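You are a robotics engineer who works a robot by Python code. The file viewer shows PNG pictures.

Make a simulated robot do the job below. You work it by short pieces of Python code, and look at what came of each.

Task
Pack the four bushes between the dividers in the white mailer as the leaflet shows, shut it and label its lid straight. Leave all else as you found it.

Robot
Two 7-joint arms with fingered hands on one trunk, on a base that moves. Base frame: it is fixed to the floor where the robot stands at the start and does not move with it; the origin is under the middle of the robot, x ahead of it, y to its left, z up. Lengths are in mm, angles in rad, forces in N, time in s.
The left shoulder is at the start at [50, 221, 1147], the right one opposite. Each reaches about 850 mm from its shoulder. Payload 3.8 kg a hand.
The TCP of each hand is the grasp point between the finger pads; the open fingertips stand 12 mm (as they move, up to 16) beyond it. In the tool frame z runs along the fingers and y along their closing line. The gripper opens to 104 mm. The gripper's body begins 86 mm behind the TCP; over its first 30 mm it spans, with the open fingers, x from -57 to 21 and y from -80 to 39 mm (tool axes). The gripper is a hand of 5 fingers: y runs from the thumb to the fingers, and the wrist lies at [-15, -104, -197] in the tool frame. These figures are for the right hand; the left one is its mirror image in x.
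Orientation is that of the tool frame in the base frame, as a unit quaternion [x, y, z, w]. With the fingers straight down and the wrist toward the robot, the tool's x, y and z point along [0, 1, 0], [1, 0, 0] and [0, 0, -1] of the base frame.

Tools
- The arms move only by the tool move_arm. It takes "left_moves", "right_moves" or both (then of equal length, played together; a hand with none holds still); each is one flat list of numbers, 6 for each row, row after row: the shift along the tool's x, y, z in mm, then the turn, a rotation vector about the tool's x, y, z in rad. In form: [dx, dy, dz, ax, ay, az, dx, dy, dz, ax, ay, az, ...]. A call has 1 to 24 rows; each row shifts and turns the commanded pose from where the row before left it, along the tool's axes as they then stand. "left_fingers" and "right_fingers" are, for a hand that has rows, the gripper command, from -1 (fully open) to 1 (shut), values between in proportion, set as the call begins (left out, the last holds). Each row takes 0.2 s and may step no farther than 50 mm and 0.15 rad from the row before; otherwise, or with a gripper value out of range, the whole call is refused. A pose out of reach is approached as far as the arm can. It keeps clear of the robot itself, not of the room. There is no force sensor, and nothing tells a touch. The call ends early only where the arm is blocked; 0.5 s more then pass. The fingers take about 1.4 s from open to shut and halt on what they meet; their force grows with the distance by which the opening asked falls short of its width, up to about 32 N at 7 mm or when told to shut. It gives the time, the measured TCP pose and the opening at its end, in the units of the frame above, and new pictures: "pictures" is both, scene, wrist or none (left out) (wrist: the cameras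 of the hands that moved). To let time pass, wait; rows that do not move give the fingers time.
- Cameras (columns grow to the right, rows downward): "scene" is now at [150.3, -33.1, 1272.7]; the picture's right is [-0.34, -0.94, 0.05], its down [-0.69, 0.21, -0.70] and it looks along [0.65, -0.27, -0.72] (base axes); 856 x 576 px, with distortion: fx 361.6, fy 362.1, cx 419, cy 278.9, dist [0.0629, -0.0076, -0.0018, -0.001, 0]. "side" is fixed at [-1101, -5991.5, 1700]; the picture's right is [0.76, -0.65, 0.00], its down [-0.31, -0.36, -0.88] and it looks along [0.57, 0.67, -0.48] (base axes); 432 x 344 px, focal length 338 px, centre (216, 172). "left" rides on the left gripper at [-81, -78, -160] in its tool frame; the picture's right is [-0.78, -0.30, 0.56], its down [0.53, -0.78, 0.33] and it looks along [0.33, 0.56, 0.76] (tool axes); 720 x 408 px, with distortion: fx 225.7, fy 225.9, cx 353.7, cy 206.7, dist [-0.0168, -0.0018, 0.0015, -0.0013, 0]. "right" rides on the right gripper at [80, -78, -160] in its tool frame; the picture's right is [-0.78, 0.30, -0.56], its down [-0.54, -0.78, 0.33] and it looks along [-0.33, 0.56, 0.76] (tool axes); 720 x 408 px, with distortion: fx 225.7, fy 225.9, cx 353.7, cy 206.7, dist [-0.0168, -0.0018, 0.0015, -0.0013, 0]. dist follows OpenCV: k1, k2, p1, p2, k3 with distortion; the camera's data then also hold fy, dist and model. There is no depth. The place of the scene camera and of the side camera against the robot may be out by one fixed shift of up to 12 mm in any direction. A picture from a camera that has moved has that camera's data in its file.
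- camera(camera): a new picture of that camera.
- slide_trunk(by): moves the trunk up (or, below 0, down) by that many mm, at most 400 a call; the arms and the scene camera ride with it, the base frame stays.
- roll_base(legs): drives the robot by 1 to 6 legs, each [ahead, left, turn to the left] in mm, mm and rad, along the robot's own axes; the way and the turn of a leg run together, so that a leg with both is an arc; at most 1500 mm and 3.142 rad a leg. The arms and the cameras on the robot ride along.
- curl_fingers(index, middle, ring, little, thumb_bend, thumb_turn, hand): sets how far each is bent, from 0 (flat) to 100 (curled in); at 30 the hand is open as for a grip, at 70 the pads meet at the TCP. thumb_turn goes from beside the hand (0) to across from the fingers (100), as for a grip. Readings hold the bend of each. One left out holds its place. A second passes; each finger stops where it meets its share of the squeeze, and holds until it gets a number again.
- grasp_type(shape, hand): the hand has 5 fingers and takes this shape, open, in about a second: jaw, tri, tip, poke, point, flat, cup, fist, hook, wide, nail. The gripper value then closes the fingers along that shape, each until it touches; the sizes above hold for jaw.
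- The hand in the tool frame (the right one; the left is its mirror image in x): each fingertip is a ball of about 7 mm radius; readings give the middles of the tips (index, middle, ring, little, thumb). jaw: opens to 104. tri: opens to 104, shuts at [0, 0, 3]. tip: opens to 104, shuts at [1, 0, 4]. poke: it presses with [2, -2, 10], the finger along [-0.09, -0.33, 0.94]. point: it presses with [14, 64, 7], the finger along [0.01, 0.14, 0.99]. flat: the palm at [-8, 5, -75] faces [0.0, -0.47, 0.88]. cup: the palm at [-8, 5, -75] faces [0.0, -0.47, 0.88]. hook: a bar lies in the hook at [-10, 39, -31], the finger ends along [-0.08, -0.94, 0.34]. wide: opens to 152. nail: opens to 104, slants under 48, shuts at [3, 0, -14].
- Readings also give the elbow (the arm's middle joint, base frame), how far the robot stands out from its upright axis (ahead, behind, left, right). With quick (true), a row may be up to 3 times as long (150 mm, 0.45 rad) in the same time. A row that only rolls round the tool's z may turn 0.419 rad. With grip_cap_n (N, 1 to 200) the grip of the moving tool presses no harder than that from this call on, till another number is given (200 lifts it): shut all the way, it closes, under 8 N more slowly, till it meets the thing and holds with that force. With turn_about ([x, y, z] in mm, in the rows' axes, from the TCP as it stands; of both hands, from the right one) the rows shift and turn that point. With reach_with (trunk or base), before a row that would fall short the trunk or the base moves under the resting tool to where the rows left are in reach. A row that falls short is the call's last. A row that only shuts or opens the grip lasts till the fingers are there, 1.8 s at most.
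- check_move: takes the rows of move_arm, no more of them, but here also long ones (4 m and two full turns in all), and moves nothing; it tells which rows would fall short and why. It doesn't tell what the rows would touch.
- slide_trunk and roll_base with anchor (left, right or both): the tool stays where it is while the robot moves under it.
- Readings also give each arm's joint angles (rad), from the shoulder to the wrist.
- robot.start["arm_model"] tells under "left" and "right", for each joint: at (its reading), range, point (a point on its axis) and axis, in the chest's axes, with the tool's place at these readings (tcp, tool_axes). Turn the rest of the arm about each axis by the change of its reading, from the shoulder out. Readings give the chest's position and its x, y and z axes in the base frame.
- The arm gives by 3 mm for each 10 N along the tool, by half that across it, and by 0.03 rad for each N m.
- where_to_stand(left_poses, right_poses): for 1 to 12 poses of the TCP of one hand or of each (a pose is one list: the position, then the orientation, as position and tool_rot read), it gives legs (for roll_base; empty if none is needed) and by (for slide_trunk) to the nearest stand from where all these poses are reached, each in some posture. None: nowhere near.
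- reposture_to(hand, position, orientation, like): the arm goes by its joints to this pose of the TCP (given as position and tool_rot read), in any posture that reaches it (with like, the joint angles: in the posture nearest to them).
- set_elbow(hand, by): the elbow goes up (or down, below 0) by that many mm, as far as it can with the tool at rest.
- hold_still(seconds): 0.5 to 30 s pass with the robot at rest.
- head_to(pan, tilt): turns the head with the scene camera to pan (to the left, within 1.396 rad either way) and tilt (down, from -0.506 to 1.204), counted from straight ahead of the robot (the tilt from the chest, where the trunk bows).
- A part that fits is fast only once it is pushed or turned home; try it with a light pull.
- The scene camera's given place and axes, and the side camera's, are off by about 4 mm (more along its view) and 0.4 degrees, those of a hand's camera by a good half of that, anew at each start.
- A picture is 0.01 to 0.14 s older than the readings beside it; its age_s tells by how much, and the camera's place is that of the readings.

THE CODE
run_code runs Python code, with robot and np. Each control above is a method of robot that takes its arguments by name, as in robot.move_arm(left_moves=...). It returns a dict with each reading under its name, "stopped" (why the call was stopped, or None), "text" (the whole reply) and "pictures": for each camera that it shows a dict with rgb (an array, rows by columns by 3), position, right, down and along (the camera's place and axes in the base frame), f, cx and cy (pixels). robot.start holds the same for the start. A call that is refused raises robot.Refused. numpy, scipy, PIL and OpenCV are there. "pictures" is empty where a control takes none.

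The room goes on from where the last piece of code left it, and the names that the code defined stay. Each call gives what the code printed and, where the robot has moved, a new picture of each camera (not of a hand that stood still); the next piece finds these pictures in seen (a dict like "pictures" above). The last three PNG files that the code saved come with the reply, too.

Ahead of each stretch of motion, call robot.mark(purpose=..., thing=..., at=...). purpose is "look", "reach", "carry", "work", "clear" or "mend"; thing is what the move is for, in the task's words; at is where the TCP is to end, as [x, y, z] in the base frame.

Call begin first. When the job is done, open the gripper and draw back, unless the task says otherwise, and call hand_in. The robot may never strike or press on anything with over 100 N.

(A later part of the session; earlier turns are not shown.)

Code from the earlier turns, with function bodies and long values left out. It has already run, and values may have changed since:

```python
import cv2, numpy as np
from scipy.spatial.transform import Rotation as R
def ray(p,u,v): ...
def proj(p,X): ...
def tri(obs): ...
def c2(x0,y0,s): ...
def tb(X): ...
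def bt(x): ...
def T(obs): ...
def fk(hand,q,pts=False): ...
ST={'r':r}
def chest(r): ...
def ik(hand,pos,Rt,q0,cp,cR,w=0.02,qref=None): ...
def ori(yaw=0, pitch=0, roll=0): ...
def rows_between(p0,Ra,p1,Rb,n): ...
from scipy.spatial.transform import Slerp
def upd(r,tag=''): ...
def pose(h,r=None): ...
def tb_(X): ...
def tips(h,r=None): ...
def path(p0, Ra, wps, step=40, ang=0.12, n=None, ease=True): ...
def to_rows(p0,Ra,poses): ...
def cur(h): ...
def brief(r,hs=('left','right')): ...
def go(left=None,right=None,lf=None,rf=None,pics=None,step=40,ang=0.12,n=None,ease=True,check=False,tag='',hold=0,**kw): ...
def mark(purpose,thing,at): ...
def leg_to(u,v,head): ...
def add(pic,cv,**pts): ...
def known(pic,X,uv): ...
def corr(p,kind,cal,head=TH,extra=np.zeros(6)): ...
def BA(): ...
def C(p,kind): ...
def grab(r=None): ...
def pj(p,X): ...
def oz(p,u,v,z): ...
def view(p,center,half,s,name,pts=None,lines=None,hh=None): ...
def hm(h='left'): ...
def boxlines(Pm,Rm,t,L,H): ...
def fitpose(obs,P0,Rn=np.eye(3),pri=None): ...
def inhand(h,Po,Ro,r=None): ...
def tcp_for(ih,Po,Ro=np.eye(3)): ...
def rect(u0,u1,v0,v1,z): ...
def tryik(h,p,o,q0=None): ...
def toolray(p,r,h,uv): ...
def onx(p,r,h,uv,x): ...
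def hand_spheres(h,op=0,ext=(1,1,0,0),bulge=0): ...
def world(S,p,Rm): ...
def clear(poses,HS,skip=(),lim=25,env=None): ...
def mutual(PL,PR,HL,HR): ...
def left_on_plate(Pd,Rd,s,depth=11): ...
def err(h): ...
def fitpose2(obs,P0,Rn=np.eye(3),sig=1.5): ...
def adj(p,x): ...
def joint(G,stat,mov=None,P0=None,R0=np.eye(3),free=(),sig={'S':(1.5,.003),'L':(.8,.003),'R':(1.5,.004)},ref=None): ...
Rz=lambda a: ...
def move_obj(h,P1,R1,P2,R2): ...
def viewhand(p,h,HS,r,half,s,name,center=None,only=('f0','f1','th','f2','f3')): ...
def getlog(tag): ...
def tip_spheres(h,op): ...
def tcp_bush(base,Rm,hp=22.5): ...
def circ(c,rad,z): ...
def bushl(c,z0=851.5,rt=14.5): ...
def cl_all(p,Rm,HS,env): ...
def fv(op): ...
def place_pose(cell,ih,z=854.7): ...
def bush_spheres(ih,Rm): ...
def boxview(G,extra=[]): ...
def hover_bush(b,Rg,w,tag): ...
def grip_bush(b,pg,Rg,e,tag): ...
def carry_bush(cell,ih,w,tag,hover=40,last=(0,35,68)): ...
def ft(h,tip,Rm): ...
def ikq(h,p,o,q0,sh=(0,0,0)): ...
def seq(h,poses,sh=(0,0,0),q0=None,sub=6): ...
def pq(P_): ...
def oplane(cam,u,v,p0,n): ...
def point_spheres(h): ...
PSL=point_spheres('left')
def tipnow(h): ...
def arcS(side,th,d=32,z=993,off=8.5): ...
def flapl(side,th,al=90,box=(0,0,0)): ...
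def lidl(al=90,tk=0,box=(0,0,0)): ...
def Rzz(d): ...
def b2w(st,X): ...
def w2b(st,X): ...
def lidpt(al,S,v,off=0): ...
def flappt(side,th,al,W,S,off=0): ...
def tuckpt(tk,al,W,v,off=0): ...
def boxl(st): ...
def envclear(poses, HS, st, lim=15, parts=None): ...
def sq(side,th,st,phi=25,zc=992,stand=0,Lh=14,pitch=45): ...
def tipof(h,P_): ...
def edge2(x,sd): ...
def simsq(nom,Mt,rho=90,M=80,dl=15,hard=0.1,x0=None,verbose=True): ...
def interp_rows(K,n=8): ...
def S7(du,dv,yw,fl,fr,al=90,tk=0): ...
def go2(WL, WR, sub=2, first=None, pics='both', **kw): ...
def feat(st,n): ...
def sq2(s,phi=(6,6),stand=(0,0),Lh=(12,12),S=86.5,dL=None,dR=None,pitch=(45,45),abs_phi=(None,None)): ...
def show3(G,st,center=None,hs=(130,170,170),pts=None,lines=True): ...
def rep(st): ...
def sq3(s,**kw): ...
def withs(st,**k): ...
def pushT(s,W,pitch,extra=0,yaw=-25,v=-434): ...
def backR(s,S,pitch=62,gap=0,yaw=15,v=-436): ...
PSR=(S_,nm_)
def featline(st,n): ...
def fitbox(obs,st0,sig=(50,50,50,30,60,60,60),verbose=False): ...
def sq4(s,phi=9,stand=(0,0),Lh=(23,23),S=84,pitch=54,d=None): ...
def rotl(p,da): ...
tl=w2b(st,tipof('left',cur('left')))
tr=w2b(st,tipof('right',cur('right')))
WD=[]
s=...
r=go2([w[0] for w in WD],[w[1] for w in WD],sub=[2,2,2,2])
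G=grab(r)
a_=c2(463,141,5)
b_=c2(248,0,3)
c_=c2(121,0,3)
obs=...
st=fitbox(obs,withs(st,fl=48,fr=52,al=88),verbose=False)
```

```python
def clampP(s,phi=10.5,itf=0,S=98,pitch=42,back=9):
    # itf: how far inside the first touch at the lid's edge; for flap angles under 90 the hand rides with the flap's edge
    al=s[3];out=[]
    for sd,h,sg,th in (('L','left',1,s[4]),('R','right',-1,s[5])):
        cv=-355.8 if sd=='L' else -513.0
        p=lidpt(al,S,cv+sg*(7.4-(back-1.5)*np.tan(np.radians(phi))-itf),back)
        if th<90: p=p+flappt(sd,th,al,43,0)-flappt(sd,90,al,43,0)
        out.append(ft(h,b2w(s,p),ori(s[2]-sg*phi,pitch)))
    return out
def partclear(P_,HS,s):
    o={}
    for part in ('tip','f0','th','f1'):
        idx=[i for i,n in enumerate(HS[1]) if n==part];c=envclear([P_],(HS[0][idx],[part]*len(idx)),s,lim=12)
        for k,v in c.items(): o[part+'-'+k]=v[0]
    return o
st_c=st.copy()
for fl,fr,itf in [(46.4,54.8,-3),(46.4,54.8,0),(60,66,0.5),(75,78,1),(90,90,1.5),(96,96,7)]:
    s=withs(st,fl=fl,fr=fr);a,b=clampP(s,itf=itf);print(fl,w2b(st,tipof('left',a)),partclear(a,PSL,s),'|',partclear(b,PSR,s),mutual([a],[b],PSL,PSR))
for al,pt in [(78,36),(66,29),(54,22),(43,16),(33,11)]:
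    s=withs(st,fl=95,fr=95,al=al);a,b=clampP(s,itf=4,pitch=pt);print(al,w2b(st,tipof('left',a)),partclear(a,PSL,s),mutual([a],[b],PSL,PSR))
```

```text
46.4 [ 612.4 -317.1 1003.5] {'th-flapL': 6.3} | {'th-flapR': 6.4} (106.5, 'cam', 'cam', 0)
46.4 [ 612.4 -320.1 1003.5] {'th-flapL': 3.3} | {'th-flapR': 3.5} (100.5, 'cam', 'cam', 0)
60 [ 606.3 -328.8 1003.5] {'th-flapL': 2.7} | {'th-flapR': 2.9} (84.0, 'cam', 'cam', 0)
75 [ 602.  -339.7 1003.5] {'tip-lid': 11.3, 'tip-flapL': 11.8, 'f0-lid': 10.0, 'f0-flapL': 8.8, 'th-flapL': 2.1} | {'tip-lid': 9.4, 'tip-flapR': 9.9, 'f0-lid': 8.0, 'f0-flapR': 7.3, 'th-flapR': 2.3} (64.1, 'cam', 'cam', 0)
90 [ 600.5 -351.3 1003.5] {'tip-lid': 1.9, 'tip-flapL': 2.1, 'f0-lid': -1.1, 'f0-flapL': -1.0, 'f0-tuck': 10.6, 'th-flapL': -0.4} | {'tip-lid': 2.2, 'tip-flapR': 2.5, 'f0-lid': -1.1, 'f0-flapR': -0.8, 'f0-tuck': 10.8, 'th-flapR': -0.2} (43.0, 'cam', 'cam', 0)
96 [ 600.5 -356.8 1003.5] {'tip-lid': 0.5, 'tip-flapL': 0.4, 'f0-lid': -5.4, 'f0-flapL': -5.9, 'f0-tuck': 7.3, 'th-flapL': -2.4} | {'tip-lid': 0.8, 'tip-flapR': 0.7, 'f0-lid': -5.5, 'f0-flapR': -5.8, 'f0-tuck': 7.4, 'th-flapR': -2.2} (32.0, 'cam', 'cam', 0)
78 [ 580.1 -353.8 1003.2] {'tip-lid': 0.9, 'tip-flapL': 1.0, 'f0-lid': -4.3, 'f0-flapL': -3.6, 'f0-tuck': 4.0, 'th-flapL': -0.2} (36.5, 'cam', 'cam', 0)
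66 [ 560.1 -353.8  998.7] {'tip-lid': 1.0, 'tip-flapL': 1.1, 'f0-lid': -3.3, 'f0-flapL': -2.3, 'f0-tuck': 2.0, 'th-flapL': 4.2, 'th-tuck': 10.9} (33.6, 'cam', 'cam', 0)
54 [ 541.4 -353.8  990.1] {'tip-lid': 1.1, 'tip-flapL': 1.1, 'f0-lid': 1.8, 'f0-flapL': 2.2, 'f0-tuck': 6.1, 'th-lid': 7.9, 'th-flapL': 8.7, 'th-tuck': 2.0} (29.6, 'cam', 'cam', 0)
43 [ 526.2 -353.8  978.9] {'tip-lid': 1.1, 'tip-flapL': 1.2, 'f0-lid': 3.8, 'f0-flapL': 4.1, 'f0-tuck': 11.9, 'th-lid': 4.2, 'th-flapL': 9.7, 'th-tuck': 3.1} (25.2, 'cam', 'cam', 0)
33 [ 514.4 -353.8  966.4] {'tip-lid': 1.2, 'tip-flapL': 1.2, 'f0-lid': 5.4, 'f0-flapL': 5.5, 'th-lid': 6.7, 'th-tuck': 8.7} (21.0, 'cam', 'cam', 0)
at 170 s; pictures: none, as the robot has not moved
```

```python
THB={'left':np.array([-18.2,30.5,-27.2]),'right':np.array([18.2,30.5,-27.2])}
S_,nm_=point_spheres('left');S_=S_.copy()
for i,n in enumerate(nm_):
    if n=='th' and S_[i,2]>-28 and S_[i,1]>7: S_[i,:3]+=np.array([0.8,-1.5,-1.2])*(S_[i,1]-8)/24
PSL=(S_,nm_);S2=S_.copy();S2[:,0]*=-1;PSR=(S2,nm_)
def cornerP(s,yaw,pitch,roll,St,xin,back=8.5,co=1.0,al0=90):
    out=[]
    for h,sg,cv in (('left',1,-357.3),('right',-1,-511.5)):
        Rb=R.from_euler('y',-(al0-s[3])*co,degrees=True).as_matrix()@ori(-sg*yaw,pitch,-sg*roll)
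        out.append(ft(h,b2w(s,lidpt(s[3],St,cv-sg*xin,back)),Rzz(s[2])@Rb))
    return out
s=withs(st,fl=96,fr=96,al=90)
def thumbdS(P_,s,h='left'):
    sd='L' if h=='left' else 'R';th=s[4] if h=='left' else s[5];p_=w2b(s,P_[0]+P_[1]@THB[h]);o_=flappt(sd,th,s[3],0,0)
    return np.array([(p_-o_)@(flappt(sd,th,s[3],*e)-o_) for e in ((1,0,0),(0,1,0),(0,0,1))])
res=[]
for yaw in (0,10,20,30):
  for pitch in (-12,-4,4,12):
    for roll in (15,28,40):
        a,b=cornerP(s,yaw,pitch,roll,72,0);xin=(thumbdS(a,s)[2]-9)/0.995
        a,b=cornerP(s,yaw,pitch,roll,72,xin);pc=partclear(a,PSL,s)
        print(yaw,pitch,roll,'xin',round(xin,1),'thumb',thumbdS(a,s)[:2],{k:v for k,v in pc.items() if v<5 and not k.startswith('tip')})
```

```text
0 -12 15 xin -2.8 thumb [ 16.7 105.6] {'f0-lid': 1.3, 'f0-flapL': 1.6, 'th-flapL': 0.2}
0 -12 28 xin 4.7 thumb [ 16.7 103.7] {'f0-lid': 0.7, 'f0-flapL': 0.6, 'th-flapL': 0.3}
0 -12 40 xin 11.0 thumb [ 16.7 100.5] {'f0-lid': 1.0, 'f0-flapL': 0.7, 'th-flapL': 0.4}
0 -4 15 xin -3.3 thumb [ 21.2 101.7] {'f0-lid': 0.6, 'f0-flapL': 0.9, 'th-flapL': 0.4}
0 -4 28 xin 3.3 thumb [ 21.2 100.2] {'f0-lid': -1.0, 'f0-flapL': -0.5, 'th-flapL': 0.4}
0 -4 40 xin 8.9 thumb [21.2 97.5] {'f0-lid': -1.3, 'f0-flapL': -1.4, 'th-flapL': 0.4}
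0 4 15 xin -4.1 thumb [25.  97.4] {'f0-lid': -0.1, 'f0-flapL': 0.5, 'th-flapL': 0.3}
0 4 28 xin 1.5 thumb [25.  96.2] {'f0-lid': -2.0, 'f0-flapL': -1.3, 'th-flapL': 0.2}
0 4 40 xin 6.4 thumb [25. 94.] {'f0-lid': -2.9, 'f0-flapL': -2.9, 'th-flapL': 0.2}
0 12 15 xin -5.1 thumb [28.2 92.5] {'f0-lid': -0.5, 'f0-flapL': 0.3, 'th-flapL': 0.1}
0 12 28 xin -0.5 thumb [28.2 91.8] {'f0-lid': -1.9, 'f0-flapL': -1.5, 'th-flapL': -0.1}
0 12 40 xin 3.5 thumb [28.2 90.2] {'f0-lid': -2.8, 'f0-flapL': -2.6, 'th-flapL': -0.8}
10 -12 15 xin 1.6 thumb [ 15.6 105.6] {'f0-lid': 0.9, 'f0-flapL': 0.8, 'th-flapL': 0.2}
10 -12 28 xin 8.8 thumb [ 14.3 103.7] {'f0-lid': 1.3, 'f0-flapL': 2.2, 'th-flapL': 0.0}
10 -12 40 xin 14.9 thumb [ 13.2 100.5] {'f0-lid': 1.6, 'f0-flapL': 3.3, 'th-flapL': 0.2}
10 -4 15 xin 1.8 thumb [ 20.1 101.7] {'f0-lid': -1.0, 'f0-flapL': -0.6, 'th-flapL': 0.2}
10 -4 28 xin 8.2 thumb [ 19.  100.2] {'f0-lid': -0.3, 'f0-flapL': -0.3, 'th-flapL': 0.1}
10 -4 40 xin 13.6 thumb [18.  97.5] {'f0-lid': 0.1, 'f0-flapL': 0.2, 'th-flapL': 0.2}
10 4 15 xin 1.7 thumb [24.1 97.4] {'f0-lid': -3.0, 'f0-flapL': -2.6, 'th-flapL': 0.2}
10 4 28 xin 7.2 thumb [23.1 96.2] {'f0-lid': -2.9, 'f0-flapL': -2.7, 'th-flapL': 0.1}
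10 4 40 xin 11.9 thumb [22.3 94. ] {'f0-lid': -2.7, 'f0-flapL': -2.3, 'th-flapL': 0.2}
10 12 15 xin 1.4 thumb [27.5 92.5] {'f0-lid': -4.3, 'f0-flapL': -3.8, 'th-flapL': 0.2}
10 12 28 xin 5.8 thumb [26.7 91.8] {'f0-lid': -4.3, 'f0-flapL': -3.9, 'th-flapL': 0.2}
10 12 40 xin 9.6 thumb [26.  90.2] {'f0-lid': -3.9, 'f0-flapL': -3.9, 'th-flapL': 0.3}
20 -12 15 xin 5.6 thumb [ 13.6 105.6] {'f0-lid': 1.1, 'f0-flapL': 1.9, 'th-flapL': 0.1}
20 -12 28 xin 12.3 thumb [ 11.1 103.7] {'f0-lid': 1.7, 'f0-flapL': 4.4, 'th-flapL': 0.2}
20 -12 40 xin 18.0 thumb [  8.9 100.5] {'f0-lid': 2.3, 'th-lid': 3.2, 'th-flapL': 0.2}
20 -4 15 xin 6.6 thumb [ 18.2 101.7] {'f0-lid': -1.9, 'f0-flapL': -1.6, 'th-flapL': 0.1}
20 -4 28 xin 12.5 thumb [ 15.9 100.2] {'f0-lid': 0.8, 'f0-flapL': 0.8, 'th-flapL': 0.2}
20 -4 40 xin 17.6 thumb [13.9 97.5] {'f0-lid': 1.4, 'f0-flapL': 2.3, 'th-flapL': 0.1}
20 4 15 xin 7.2 thumb [22.2 97.4] {'f0-lid': -5.2, 'f0-flapL': -4.9, 'th-flapL': 0.3}
20 4 28 xin 12.3 thumb [20.2 96.2] {'f0-lid': -2.8, 'f0-flapL': -2.6, 'th-flapL': 0.2}
20 4 40 xin 16.7 thumb [18.6 94. ] {'f0-lid': -1.3, 'f0-flapL': -1.1, 'th-flapL': 0.1}
20 12 15 xin 7.4 thumb [25.6 92.5] {'f0-lid': -6.6, 'f0-flapL': -6.6, 'th-flapL': 0.3}
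20 12 28 xin 11.6 thumb [24.  91.8] {'f0-lid': -5.5, 'f0-flapL': -4.9, 'th-flapL': 0.0}
20 12 40 xin 15.2 thumb [22.7 90.2] {'f0-lid': -3.4, 'f0-flapL': -3.4, 'th-flapL': 0.1}
30 -12 15 xin 9.1 thumb [ 11.  105.6] {'f0-lid': 1.4, 'f0-flapL': 3.6, 'th-lid': 4.9, 'th-flapL': 0.1}
30 -12 28 xin 15.1 thumb [  7.3 103.7] {'f0-lid': 2.3, 'th-lid': 2.2, 'th-flapL': 0.3}
30 -12 40 xin 20.3 thumb [  4.1 100.5] {'f0-lid': 3.2, 'th-lid': 0.3, 'th-flapL': 0.2}
30 -4 15 xin 10.9 thumb [ 15.4 101.7] {'f0-lid': -1.1, 'f0-flapL': -1.2, 'f0-tuck': 3.4, 'th-flapL': 0.2}
30 -4 28 xin 16.2 thumb [ 12.  100.2] {'f0-lid': 1.4, 'f0-flapL': 2.9, 'th-flapL': 0.3}
30 -4 40 xin 20.8 thumb [ 9.2 97.5] {'f0-lid': 2.3, 'th-lid': 3.7, 'th-flapL': 0.1}
30 4 15 xin 12.2 thumb [19.3 97.4] {'f0-lid': -5.7, 'f0-flapL': -5.3, 'f0-tuck': 3.4, 'th-flapL': 0.2}
30 4 28 xin 16.8 thumb [16.4 96.2] {'f0-lid': -1.2, 'f0-flapL': -1.2, 'th-flapL': 0.4}
30 4 40 xin 20.7 thumb [14. 94.] {'f0-lid': 1.4, 'f0-flapL': 1.9, 'th-flapL': 0.1}
30 12 15 xin 13.0 thumb [22.7 92.5] {'f0-lid': -8.0, 'f0-flapL': -8.2, 'th-flapL': 0.2}
30 12 28 xin 16.7 thumb [20.4 91.8] {'f0-lid': -4.9, 'f0-flapL': -4.2, 'th-flapL': 0.2}
30 12 40 xin 19.9 thumb [18.4 90.2] {'f0-lid': -1.6, 'f0-flapL': -1.8, 'th-flapL': 0.1}
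at 170 s; pictures: none, as the robot has not moved
```

```python
CP=dict(yaw=15,pitch=4,roll=40,St=79)
s=withs(st,fl=99,fr=99,al=90);a,b=cornerP(s,xin=0,back=10.5,**CP);XIN=(thumbdS(a,s)[2]-9)/0.995;print('xin',XIN)
a,b=cornerP(s,xin=XIN,back=10.5,**CP);print(thumbdS(a,s),partclear(a,PSL,s))
for xin in (-22,-16,-10):
    a,b=cornerP(st,xin=xin,back=13,**CP);print(xin,partclear(a,PSL,st),partclear(b,PSR,st))
def mir(p): return np.array([p[0],-868.8-p[1],p[2]])
Apre=cornerP(st,xin=-20,back=13.5,**CP)[0];Bpre=cornerP(st,xin=-14,back=13.5,**CP)[1]
def slerp(Ra,Rb,t): return Slerp([0,1],R.from_matrix([Ra,Rb]))(t).as_matrix()
Ra,Rb=cur('left')[1],cur('right')[1]
WL=[ft('left',b2w(st,(530,-312,968)),slerp(Ra,Apre[1],.3)),ft('left',b2w(st,(582,-301,982)),slerp(Ra,Apre[1],.7)),Apre]
WR=[ft('right',b2w(st,mir((530,-314,968))),slerp(Rb,Bpre[1],.3)),ft('right',b2w(st,mir((582,-305,982))),slerp(Rb,Bpre[1],.7)),Bpre]
N=10;PL=path(*cur('left'),WL,n=N,step=25);PR=path(*cur('right'),WR,n=N,step=25)
for a,b in zip(PL,PR): print(w2b(st,tipof('left',a)),envclear([a],PSL,st),w2b(st,tipof('right',b)),envclear([b],PSR,st,lim=25))
WQ=[cornerP(st,xin=XIN,back=12.5,**CP)]
WD=[]
for al in (80,68,56,46,36):
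    s=withs(st,fl=97,fr=97,al=al);a,b=cornerP(s,xin=XIN,back=10.5,**CP);WD.append((a,b));print(al,w2b(st,tipof('left',a)),partclear(a,PSL,s),envclear([a],PSL,s,lim=40),mutual([a],[b],PSL,PSR))
rows=go2(PL+[w[0] for w in WQ+WD],PR+[w[1] for w in WQ+WD],sub=1,check=True)
for h,W_ in (('left',[Apre]+[w[0] for w in WD]),('right',[Bpre]+[w[1] for w in WD])): seq(h,[(str(i),w) for i,w in enumerate(W_)])
```

```text
xin 15.03682544020619
[ 18.2 101.    9.1] {'tip-lid': 2.0, 'tip-flapL': 9.8, 'f0-lid': -0.6, 'f0-flapL': -0.2, 'th-lid': 11.1, 'th-flapL': 0.3}
-22 {'th-flapL': 7.2} {}
-16 {'tip-lid': 11.6, 'th-flapL': 1.4} {'tip-lid': 11.7, 'th-flapR': 6.8}
-10 {'tip-lid': 7.5, 'tip-flapL': 7.9, 'f0-lid': 10.4, 'f0-flapL': 11.0, 'th-flapL': -4.1} {'tip-lid': 7.6, 'tip-flapR': 8.0, 'f0-lid': 10.5, 'f0-flapR': 11.1, 'th-flapR': 0.9}
[ 518.3 -342.9  951.9] {} [ 516.3 -527.4  952.3] {}
[ 524.3 -325.8  960.5] {} [ 520.8 -544.5  960.6] {}
[ 529.5 -313.1  967.3] {} [ 528.8 -554.4  967.3] {'flapR': (24.9, 'tip', 0)}
[ 538.  -305.2  972.6] {} [ 541.9 -557.9  972.6] {'flapR': (17.9, 'tip', 0)}
[ 553.8 -300.7  977. ] {} [ 558.8 -561.4  976.9] {'flapR': (17.0, 'tip', 0)}
[ 571.4 -299.6  980.3] {} [ 574.3 -563.7  980.3] {'flapR': (24.3, 'tip', 0)}
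[ 585.1 -302.2  982.5] {} [ 584.  -563.   982.5] {}
[ 594.8 -312.   983.9] {} [ 593.  -552.9  983.9] {}
[ 602.3 -328.4  984.5] {'flapL': (12.5, 'th', 0)} [ 601.9 -534.9  984.5] {'lid': (16.5, 'tip', 0), 'flapR': (12.4, 'th', 0)}
[ 605.1 -337.3  984.5] {'flapL': (5.4, 'th', 0)} [ 605.1 -525.5  984.5] {'lid': (10.6, 'tip', 0), 'flapR': (4.9, 'th', 0)}
80 [ 588.3 -372.3  985.1] {'tip-lid': 2.0, 'tip-flapL': 9.8, 'f0-lid': -0.6, 'f0-flapL': -0.2, 'th-lid': 11.1, 'th-flapL': -0.3} {'lid': (-0.6, 'f0', 0), 'flapL': (-0.3, 'th', 0), 'tuck': (14.3, 'f0', 0)} (110.1, 'tip', 'tip', 0)
68 [ 571.8 -372.3  982.7] {'tip-lid': 2.0, 'tip-flapL': 9.8, 'f0-lid': -0.6, 'f0-flapL': -0.2, 'th-lid': 11.1, 'th-flapL': -0.3} {'lid': (-0.6, 'f0', 0), 'flapL': (-0.3, 'th', 0), 'tuck': (14.3, 'f0', 0)} (110.1, 'tip', 'tip', 0)
56 [ 556.2 -372.3  976.9] {'tip-lid': 2.0, 'tip-flapL': 9.8, 'f0-lid': -0.6, 'f0-flapL': -0.2, 'th-lid': 11.1, 'th-flapL': -0.3} {'lid': (-0.6, 'f0', 0), 'flapL': (-0.3, 'th', 0), 'tuck': (14.3, 'f0', 0)} (110.1, 'tip', 'tip', 0)
46 [ 544.4 -372.3  969.6] {'tip-lid': 2.0, 'tip-flapL': 9.8, 'f0-lid': -0.6, 'f0-flapL': -0.2, 'th-lid': 11.1, 'th-flapL': -0.3} {'lid': (-0.6, 'f0', 0), 'flapL': (-0.3, 'th', 0), 'tuck': (14.3, 'f0', 0), 'box': (31.6, 'th', 0)} (110.1, 'tip', 'tip', 0)
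36 [ 534.  -372.3  960.4] {'tip-lid': 2.0, 'tip-flapL': 9.8, 'f0-lid': -0.6, 'f0-flapL': -0.2, 'th-lid': 11.1, 'th-flapL': -0.3} {'lid': (-0.6, 'f0', 0), 'flapL': (-0.3, 'th', 0), 'tuck': (14.3, 'f0', 0), 'box': (12.9, 'th', 0)} (110.1, 'tip', 'tip', 0)
every row is in reach
left fingertips at the last pose, as now bent (base frame): [[616.0, -262.0, 960.0], [535.0, -232.0, 929.0], [530.0, -216.0, 926.0], [529.0, -204.0, 926.0], [576.0, -263.0, 950.0]]
right fingertips at the last pose, as now bent (base frame): [[681.0, -368.0, 960.0], [672.0, -455.0, 928.0], [684.0, -466.0, 925.0], [695.0, -472.0, 925.0], [663.0, -404.0, 949.0]]
   left 0 [ 0.9  0.6 -0.8  2.1  0.6 -1.2  1.4] err 0.0 elbow [242.  28. 975.]
   left 1 [ 0.9  0.5 -0.9  2.1  0.3 -1.1  1.4] err 0.0 elbow [244.   4. 960.]
   left 2 [ 0.8  0.5 -1.   2.1  0.  -1.1  1.5] err 0.0 elbow [225.   9. 945.]
   left 3 [ 0.7  0.5 -1.1  2.1 -0.3 -1.   1.5] err 0.0 elbow [204.  11. 930.]
   left 4 [ 0.6  0.5 -1.1  2.1 -0.6 -0.9  1.6] err 0.0 elbow [186.  12. 918.]
   left 5 [ 0.6  0.5 -1.2  2.  -1.  -0.8  1.7] err 0.0 elbow [173.  10. 910.]
   right 0 [-0.8  2.5  0.1  1.2  0.6  1.1  2.1] err 0.0 elbow [ 263. -712. 1266.]
   right 1 [-0.7  2.4  0.2  1.5  0.7  0.8  1.9] err 0.0 elbow [ 233. -744. 1269.]
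   right 2 [-0.8  2.2  0.3  1.6  0.7  0.8  1.6] err 0.0 elbow [ 207. -781. 1238.]
   right 3 [-0.9  2.1  0.4  1.6  0.7  0.8  1.2] err 0.0 elbow [ 189. -803. 1200.]
   right 4 [-1.1  2.   0.5  1.6  0.8  0.9  1. ] err 0.0 elbow [ 187. -809. 1173.]
   right 5 [-1.1  2.1  0.4  1.5  1.1  1.1  0.7] err 0.0 elbow [ 215. -792. 1170.]
at 170 s; pictures: scene, side
```

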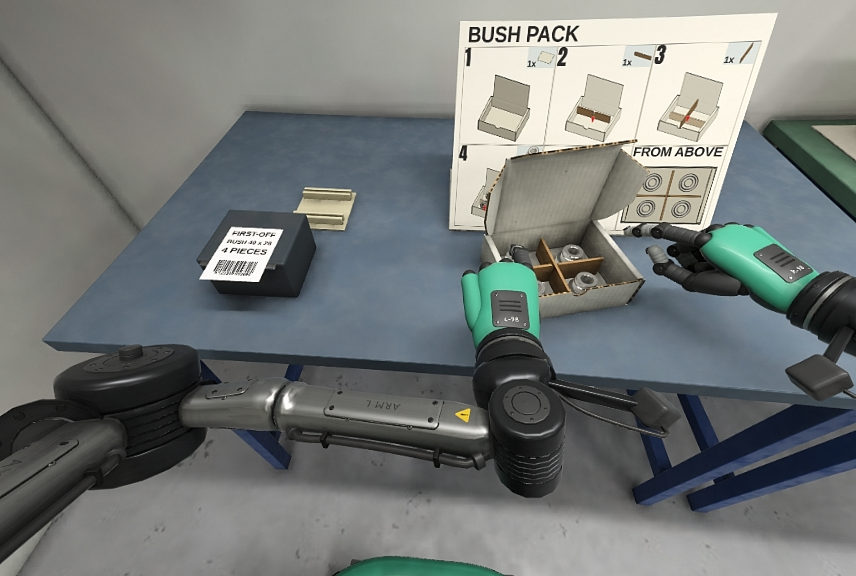

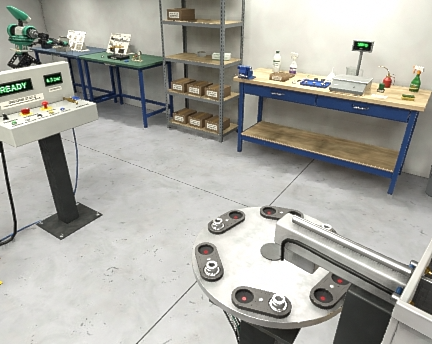

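```python
mark('mend','side flaps of the lid',Apre[0])
r=go2(PL,PR,sub=1,pics='none')
a,b=cornerP(st,xin=XIN-1,back=12,**CP)
mark('work','side flaps of the lid',a[0])
r=go2([a],[b],sub=5)
G=grab(r);print(w2b(st,tips('left'))[[0,4]],w2b(st,tips('right'))[[0,4]])
s=withs(st,fl=96,fr=96)
show3(G,s,center=(565,-434,965),hs=(130,130,130),pts=[tipnow('left'),tipnow('right'),tips('left')[4],tips('right')[4]])
```

```text
left t 174.1 [ 516.2 -362.   971.6] gap 0.0 bend [29.0, 100.0, 100.0, 100.0, 99.0, 87.0] elbow [241.  30. 982.] q [ 0.9  0.6 -0.9  2.   0.6 -1.1  1.4]  err [-0.3  0.2 -0.7] 0.003
right t 174.1 [ 580.4 -587.1  971.1] gap 96.1 bend [29.0, 100.0, 100.0, 100.0, 99.0, 87.0] elbow [ 239. -760. 1224.] q [-0.9  2.3  0.6  1.2  0.1  1.   2.4]  err [-0.3  2.1 -1. ] 0.005
left t 175.6 [ 527.2 -394.2  972.5] gap 0.0 bend [28.0, 100.0, 100.0, 100.0, 98.0, 88.0] elbow [259.   5. 978.] q [ 1.   0.5 -0.9  2.   0.6 -1.2  1.4]  err [2.9 1.2 0.2] 0.008
right t 175.6 [ 573.8 -563.6  971.2] gap 96.1 bend [28.0, 100.0, 100.0, 100.0, 99.0, 88.0] elbow [ 236. -760. 1229.] q [-0.9  2.3  0.6  1.3  0.1  0.9  2.4]  err [ 2.1 -0.9 -0.9] 0.007
[[ 606.6 -370.6  984.7]
 [ 576.9 -348.7 1006.4]] [[ 606.  -500.8  984.4]
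 [ 576.8 -521.7 1005.2]]
a.png c2(429,77,4)
b.png c2(291,74,4)
c.png c2(157,73,4)
at 176 s; pictures: scene, right, left, side, a.png, b.png, c.png
```

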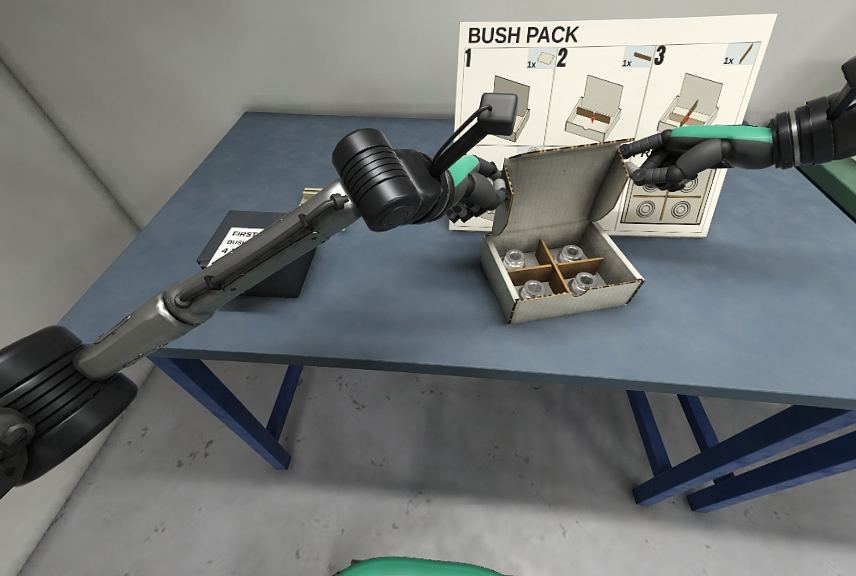

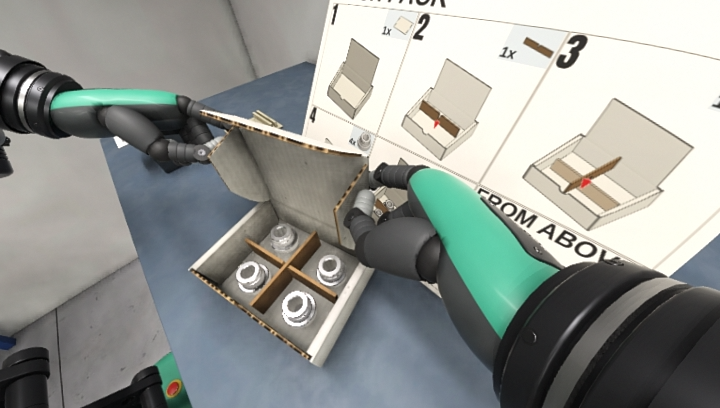

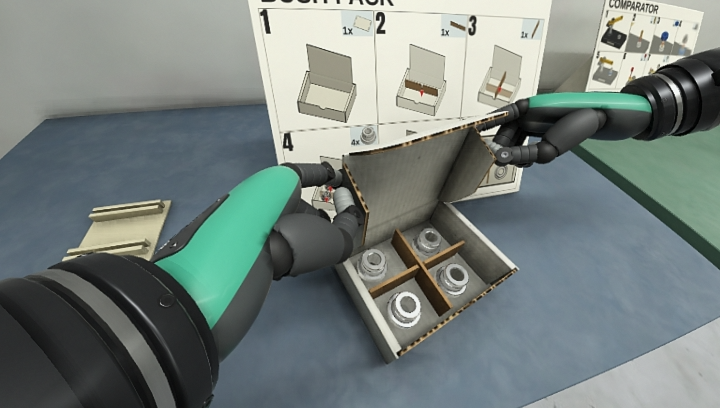

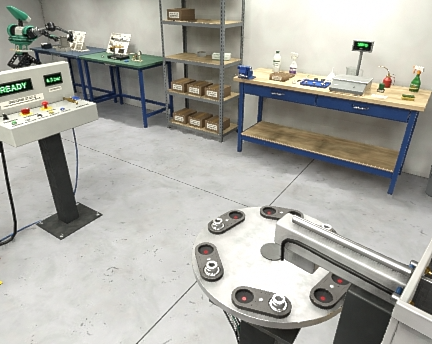

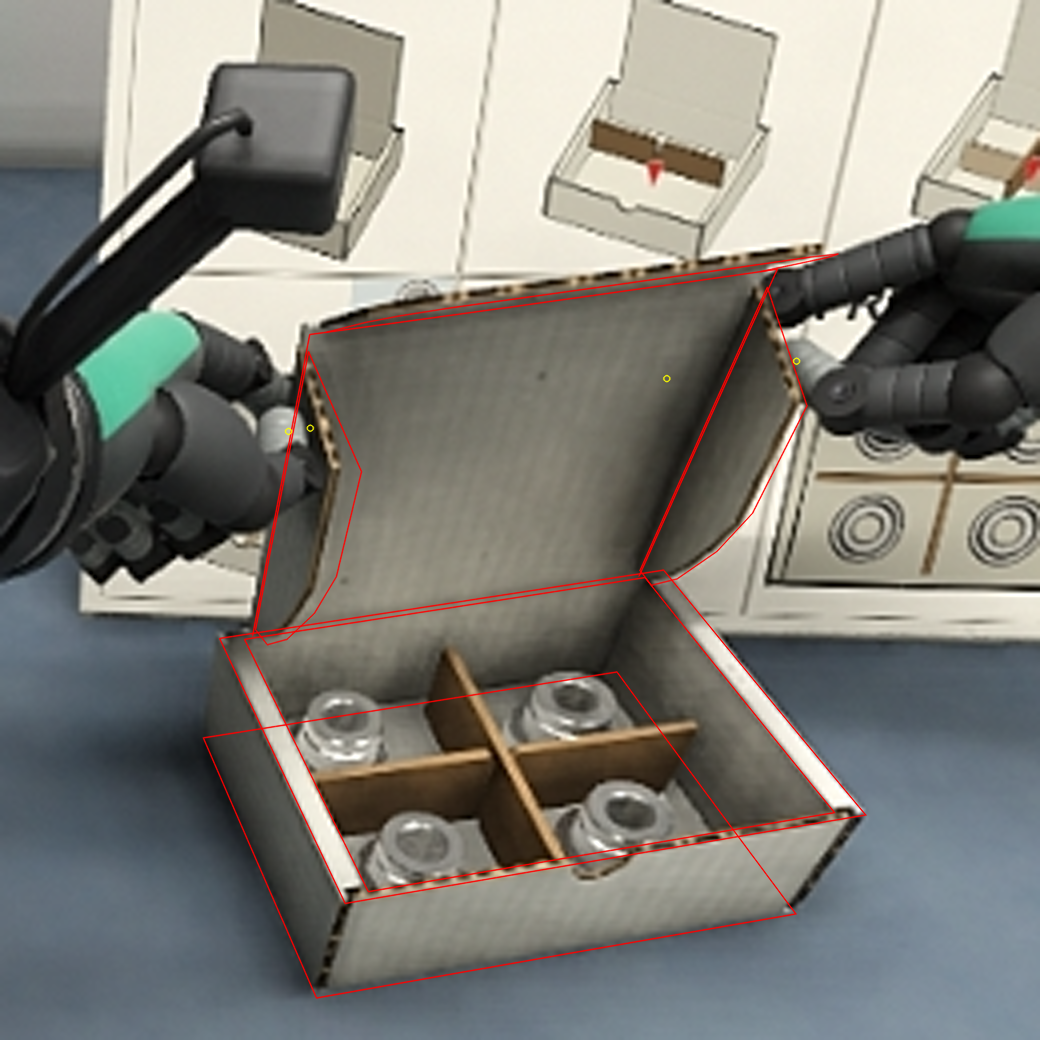

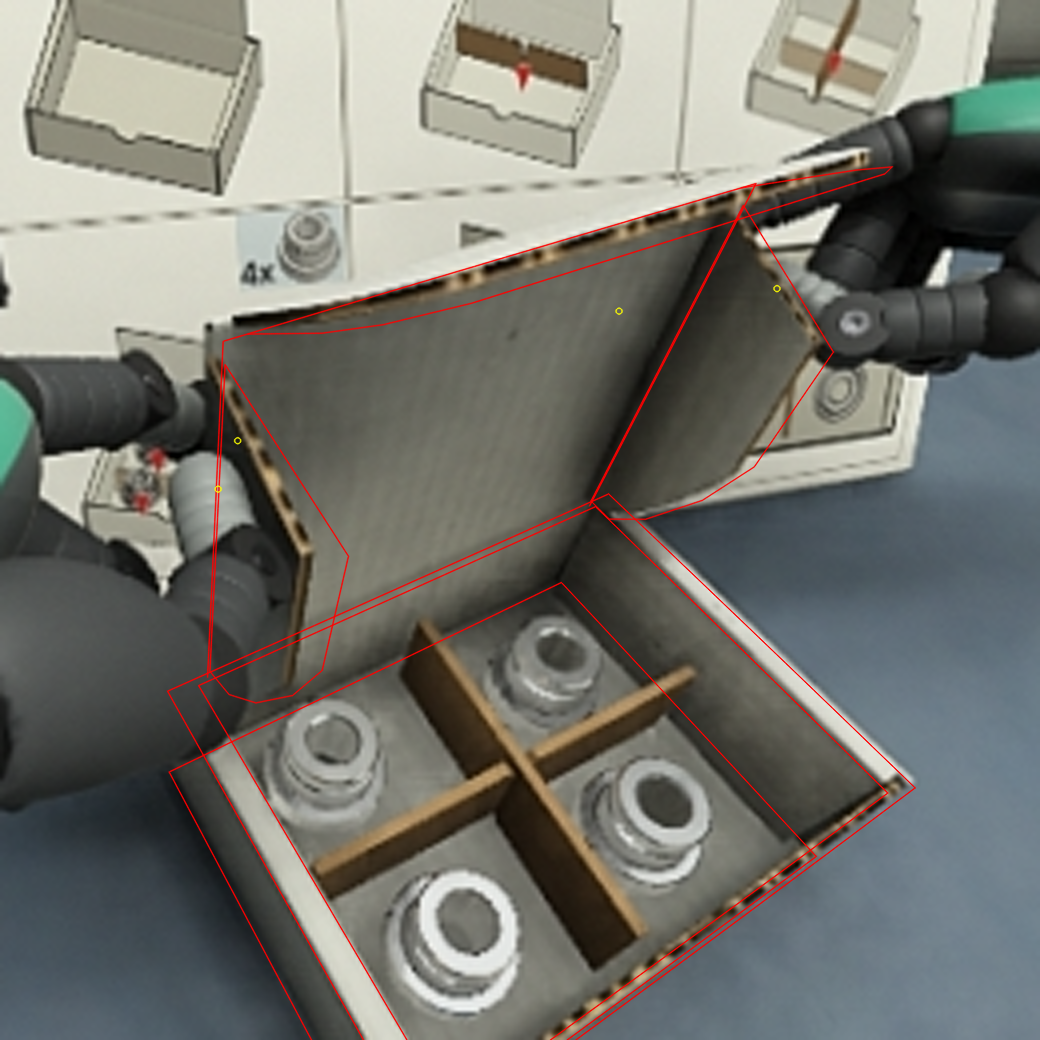

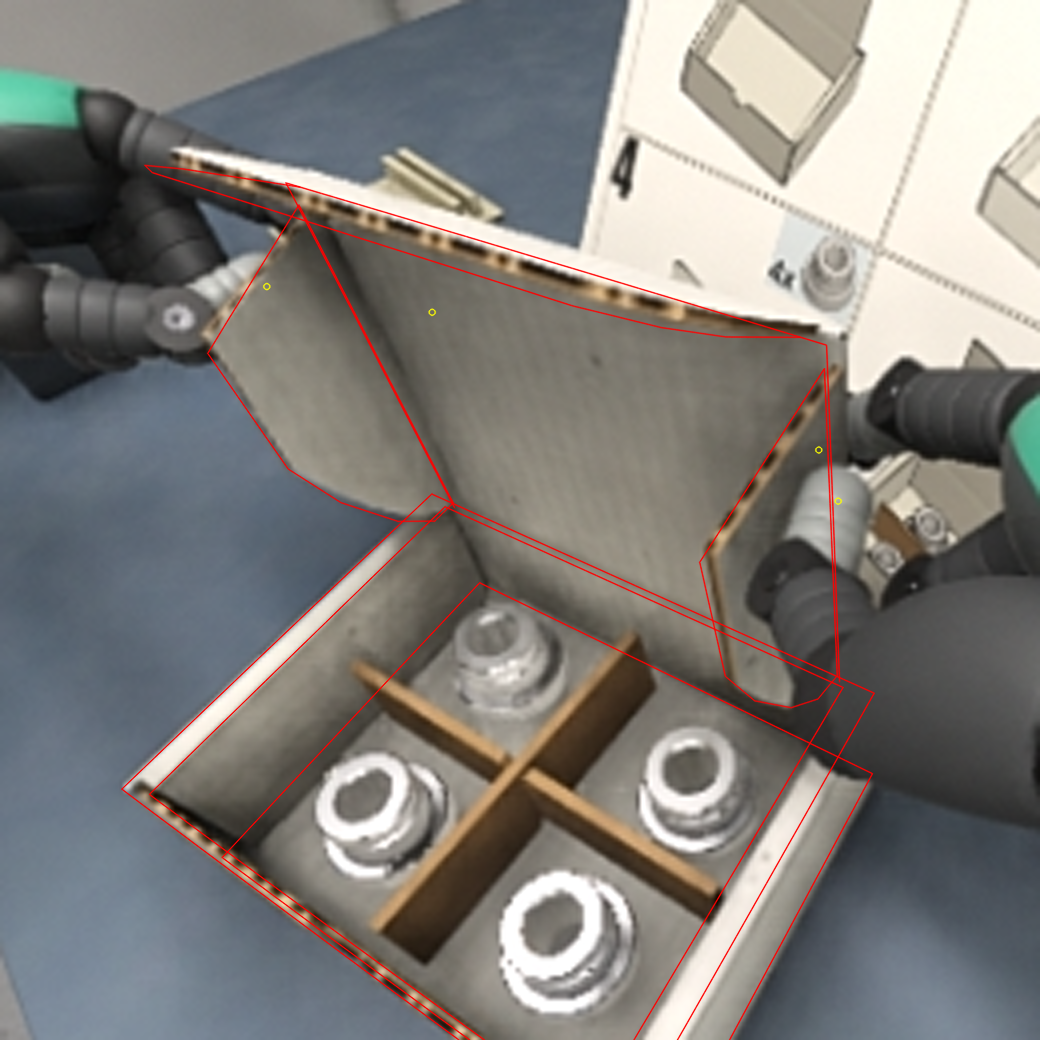

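```python
a_=c2(429,77,4);b_=c2(291,74,4);c_=c2(157,73,4)
obs={'S':(G['S'],{'flapL':a_(335,466),'flapR':a_(799,404),'flapR2':a_(737,526),'flapL2':a_(314,586),'FRt':a_(863,815),'FRb':a_(792,911),'FLt':a_(343,903),'FLb':a_(318,995),'dot1':a_(542,375),'dot2':a_(344,580),'lidTL':a_(305,327),'BLt':a_(218,637),'tuckE1':a_(600,277)}),
 'L':(G['L'],{'dot1':b_(512,334),'flapR':b_(815,342),'flapR2':b_(738,470),'flapL':b_(305,550),'flapL2':b_(290,682),'tuckE1':b_(560,251),'FRt':b_(910,783),'lidTL':b_(210,327)}),
 'R':(G['R'],{'dot1':c_(596,360),'flapR':c_(714,547),'flapR2':c_(729,675),'flapL':c_(205,343),'flapL2':c_(291,472),'tuckE1':c_(500,258),'FLt':c_(128,790),'lidTR':c_(843,340)})}
st=fitbox(obs,withs(s,fl=90),verbose=True)
print(partclear(pose('left'),PSL,st),partclear(pose('right'),PSR,st))
for h in ('left','right'): print(w2b(st,tipnow(h)),w2b(st,tipof(h,cur(h))),thumbdS(pose(h),st,h))
for nm_,pr_,pl_ in [('longL',(358,667),(316,873)),('longR',(719,893),(692,673)),('shortN',(377,928),(641,932)),('shortF',(634,637),(421,622))]:
    print(nm_,w2b(st,oz(G['R'],*c_(*pr_),890.5)),w2b(st,oz(G['L'],*b_(*pl_),890.5)))
```

```text
state du,dv,yaw,lid,flapL,flapR,tuck [  4.7 -49.4  15.9  91.7  87.3  97.7  56.1] shifts [-0.3  0.5 -0.8 -0.2  0.8  1.1] rms 0.61
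[ 0.6  0.3 -0.7 -1.5  0.5 -1.4 -0.3  0.3 -0.1 -0.1 -0.6  0.1  0.1 -1.5  0.2 -0.7 -0.   0.3  0.4  0.5 -0.4  0.1  0.3  0.7  0.  -0.2  0.3  0.2  0.
  0.2 -0.6 -0.9  0.2  1.   0.2 -0.1  0.3  0.5  0.1  0.6 -0.2 -0.4 -0.2 -0.1 -0.4  0.7 -1.  -0.1  1.1  1.1 -0.1 -0.6 -0.4  0.1 -0.5  2.  -0.8  0.3
 -1.5  0.2  0.3  0.  -0.   0.   0.  -0.   0.   0. ]
{'tip-lid': 3.3, 'tip-flapL': 8.9, 'f0-lid': 0.8, 'f0-flapL': 1.1, 'th-lid': 11.4, 'th-flapL': -1.4} {'tip-lid': 2.1, 'tip-flapR': 7.8, 'f0-lid': -0.5, 'f0-flapR': -0.4, 'th-flapR': 2.0}
[ 605.6 -370.3  984.7] [ 602.6 -371.   984.5] [ 19.3 100.7   7.4]
[ 604.6 -500.4  984.4] [ 602.2 -497.1  984.5] [19.1 99.2 11. ]
longL [ 529.5 -362.6  890.5] [ 529.4 -358.5  890.5]
longR [ 524.3 -508.9  890.5] [ 525.4 -504.8  890.5]
shortN [ 471.8 -431.1  890.5] [ 473.4 -428.3  890.5]
shortF [ 581.8 -438.9  890.5] [ 584.2 -435.   890.5]
at 176 s; pictures: none, as the robot has not moved
```

```python
def about_hinge(P_,s,da,dv=0):
    p=w2b(s,P_[0]);Rb=Rzz(-s[2])@P_[1];return (b2w(s,rotl(p,da)+[0,dv,0]),Rzz(s[2])@R.from_euler('y',-da,degrees=True).as_matrix()@Rb)
PL0,PR0=cur('left'),cur('right');st_d=st.copy()
keys=[(3,-5.5),(12,-6),(23,-6),(33,-6)]
WL=[about_hinge(PL0,st,da,dv) for da,dv in keys];WR=[about_hinge(PR0,st,da,0.5) for da,dv in keys]
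print([w2b(st,tipof('left',w)) for w in WL])
mark('work','mailer lid',WL[-1][0])
r=go2(WL,WR,sub=[2,2,2,2])
G=grab(r);print(w2b(st,tips('left'))[[0,4]],w2b(st,tips('right'))[[0,4]])
s=withs(st,fl=96,fr=97,al=58.7)
show3(G,s,center=(545,-434,945),hs=(104,130,130))
```

```text
[array([ 598.4, -376.5,  985. ]), array([ 585.9, -377. ,  985. ]), array([ 570.8, -377. ,  982.5]), array([ 557.8, -377. ,  977.7])]
left t 177.7 [ 498.3 -407.4  937.2] gap 0.0 bend [29.0, 100.0, 100.0, 100.0, 98.0, 87.0] elbow [210.  12. 944.] q [ 0.8  0.5 -1.1  2.1 -0.3 -1.   1.6]  err [-0.1  1.6  1.6] 0.014
right t 177.7 [ 543.5 -571.1  936.3] gap 0.0 bend [29.0, 100.0, 100.0, 100.0, 98.0, 87.0] elbow [ 169. -817. 1170.] q [-1.1  1.9  0.7  1.6  0.4  0.7  1.5]  err [-0.6 -1.1  1.1] 0.006
[[ 558.2 -374.8  979.3]
 [ 521.6 -353.3  981.8]] [[ 556.7 -497.6  978.6]
 [ 520.3 -519.1  981.1]]
a.png c2(457,125,5)
b.png c2(281,70,4)
c.png c2(165,69,4)
at 178 s; pictures: scene, right, left, side, a.png, b.png, c.png
```

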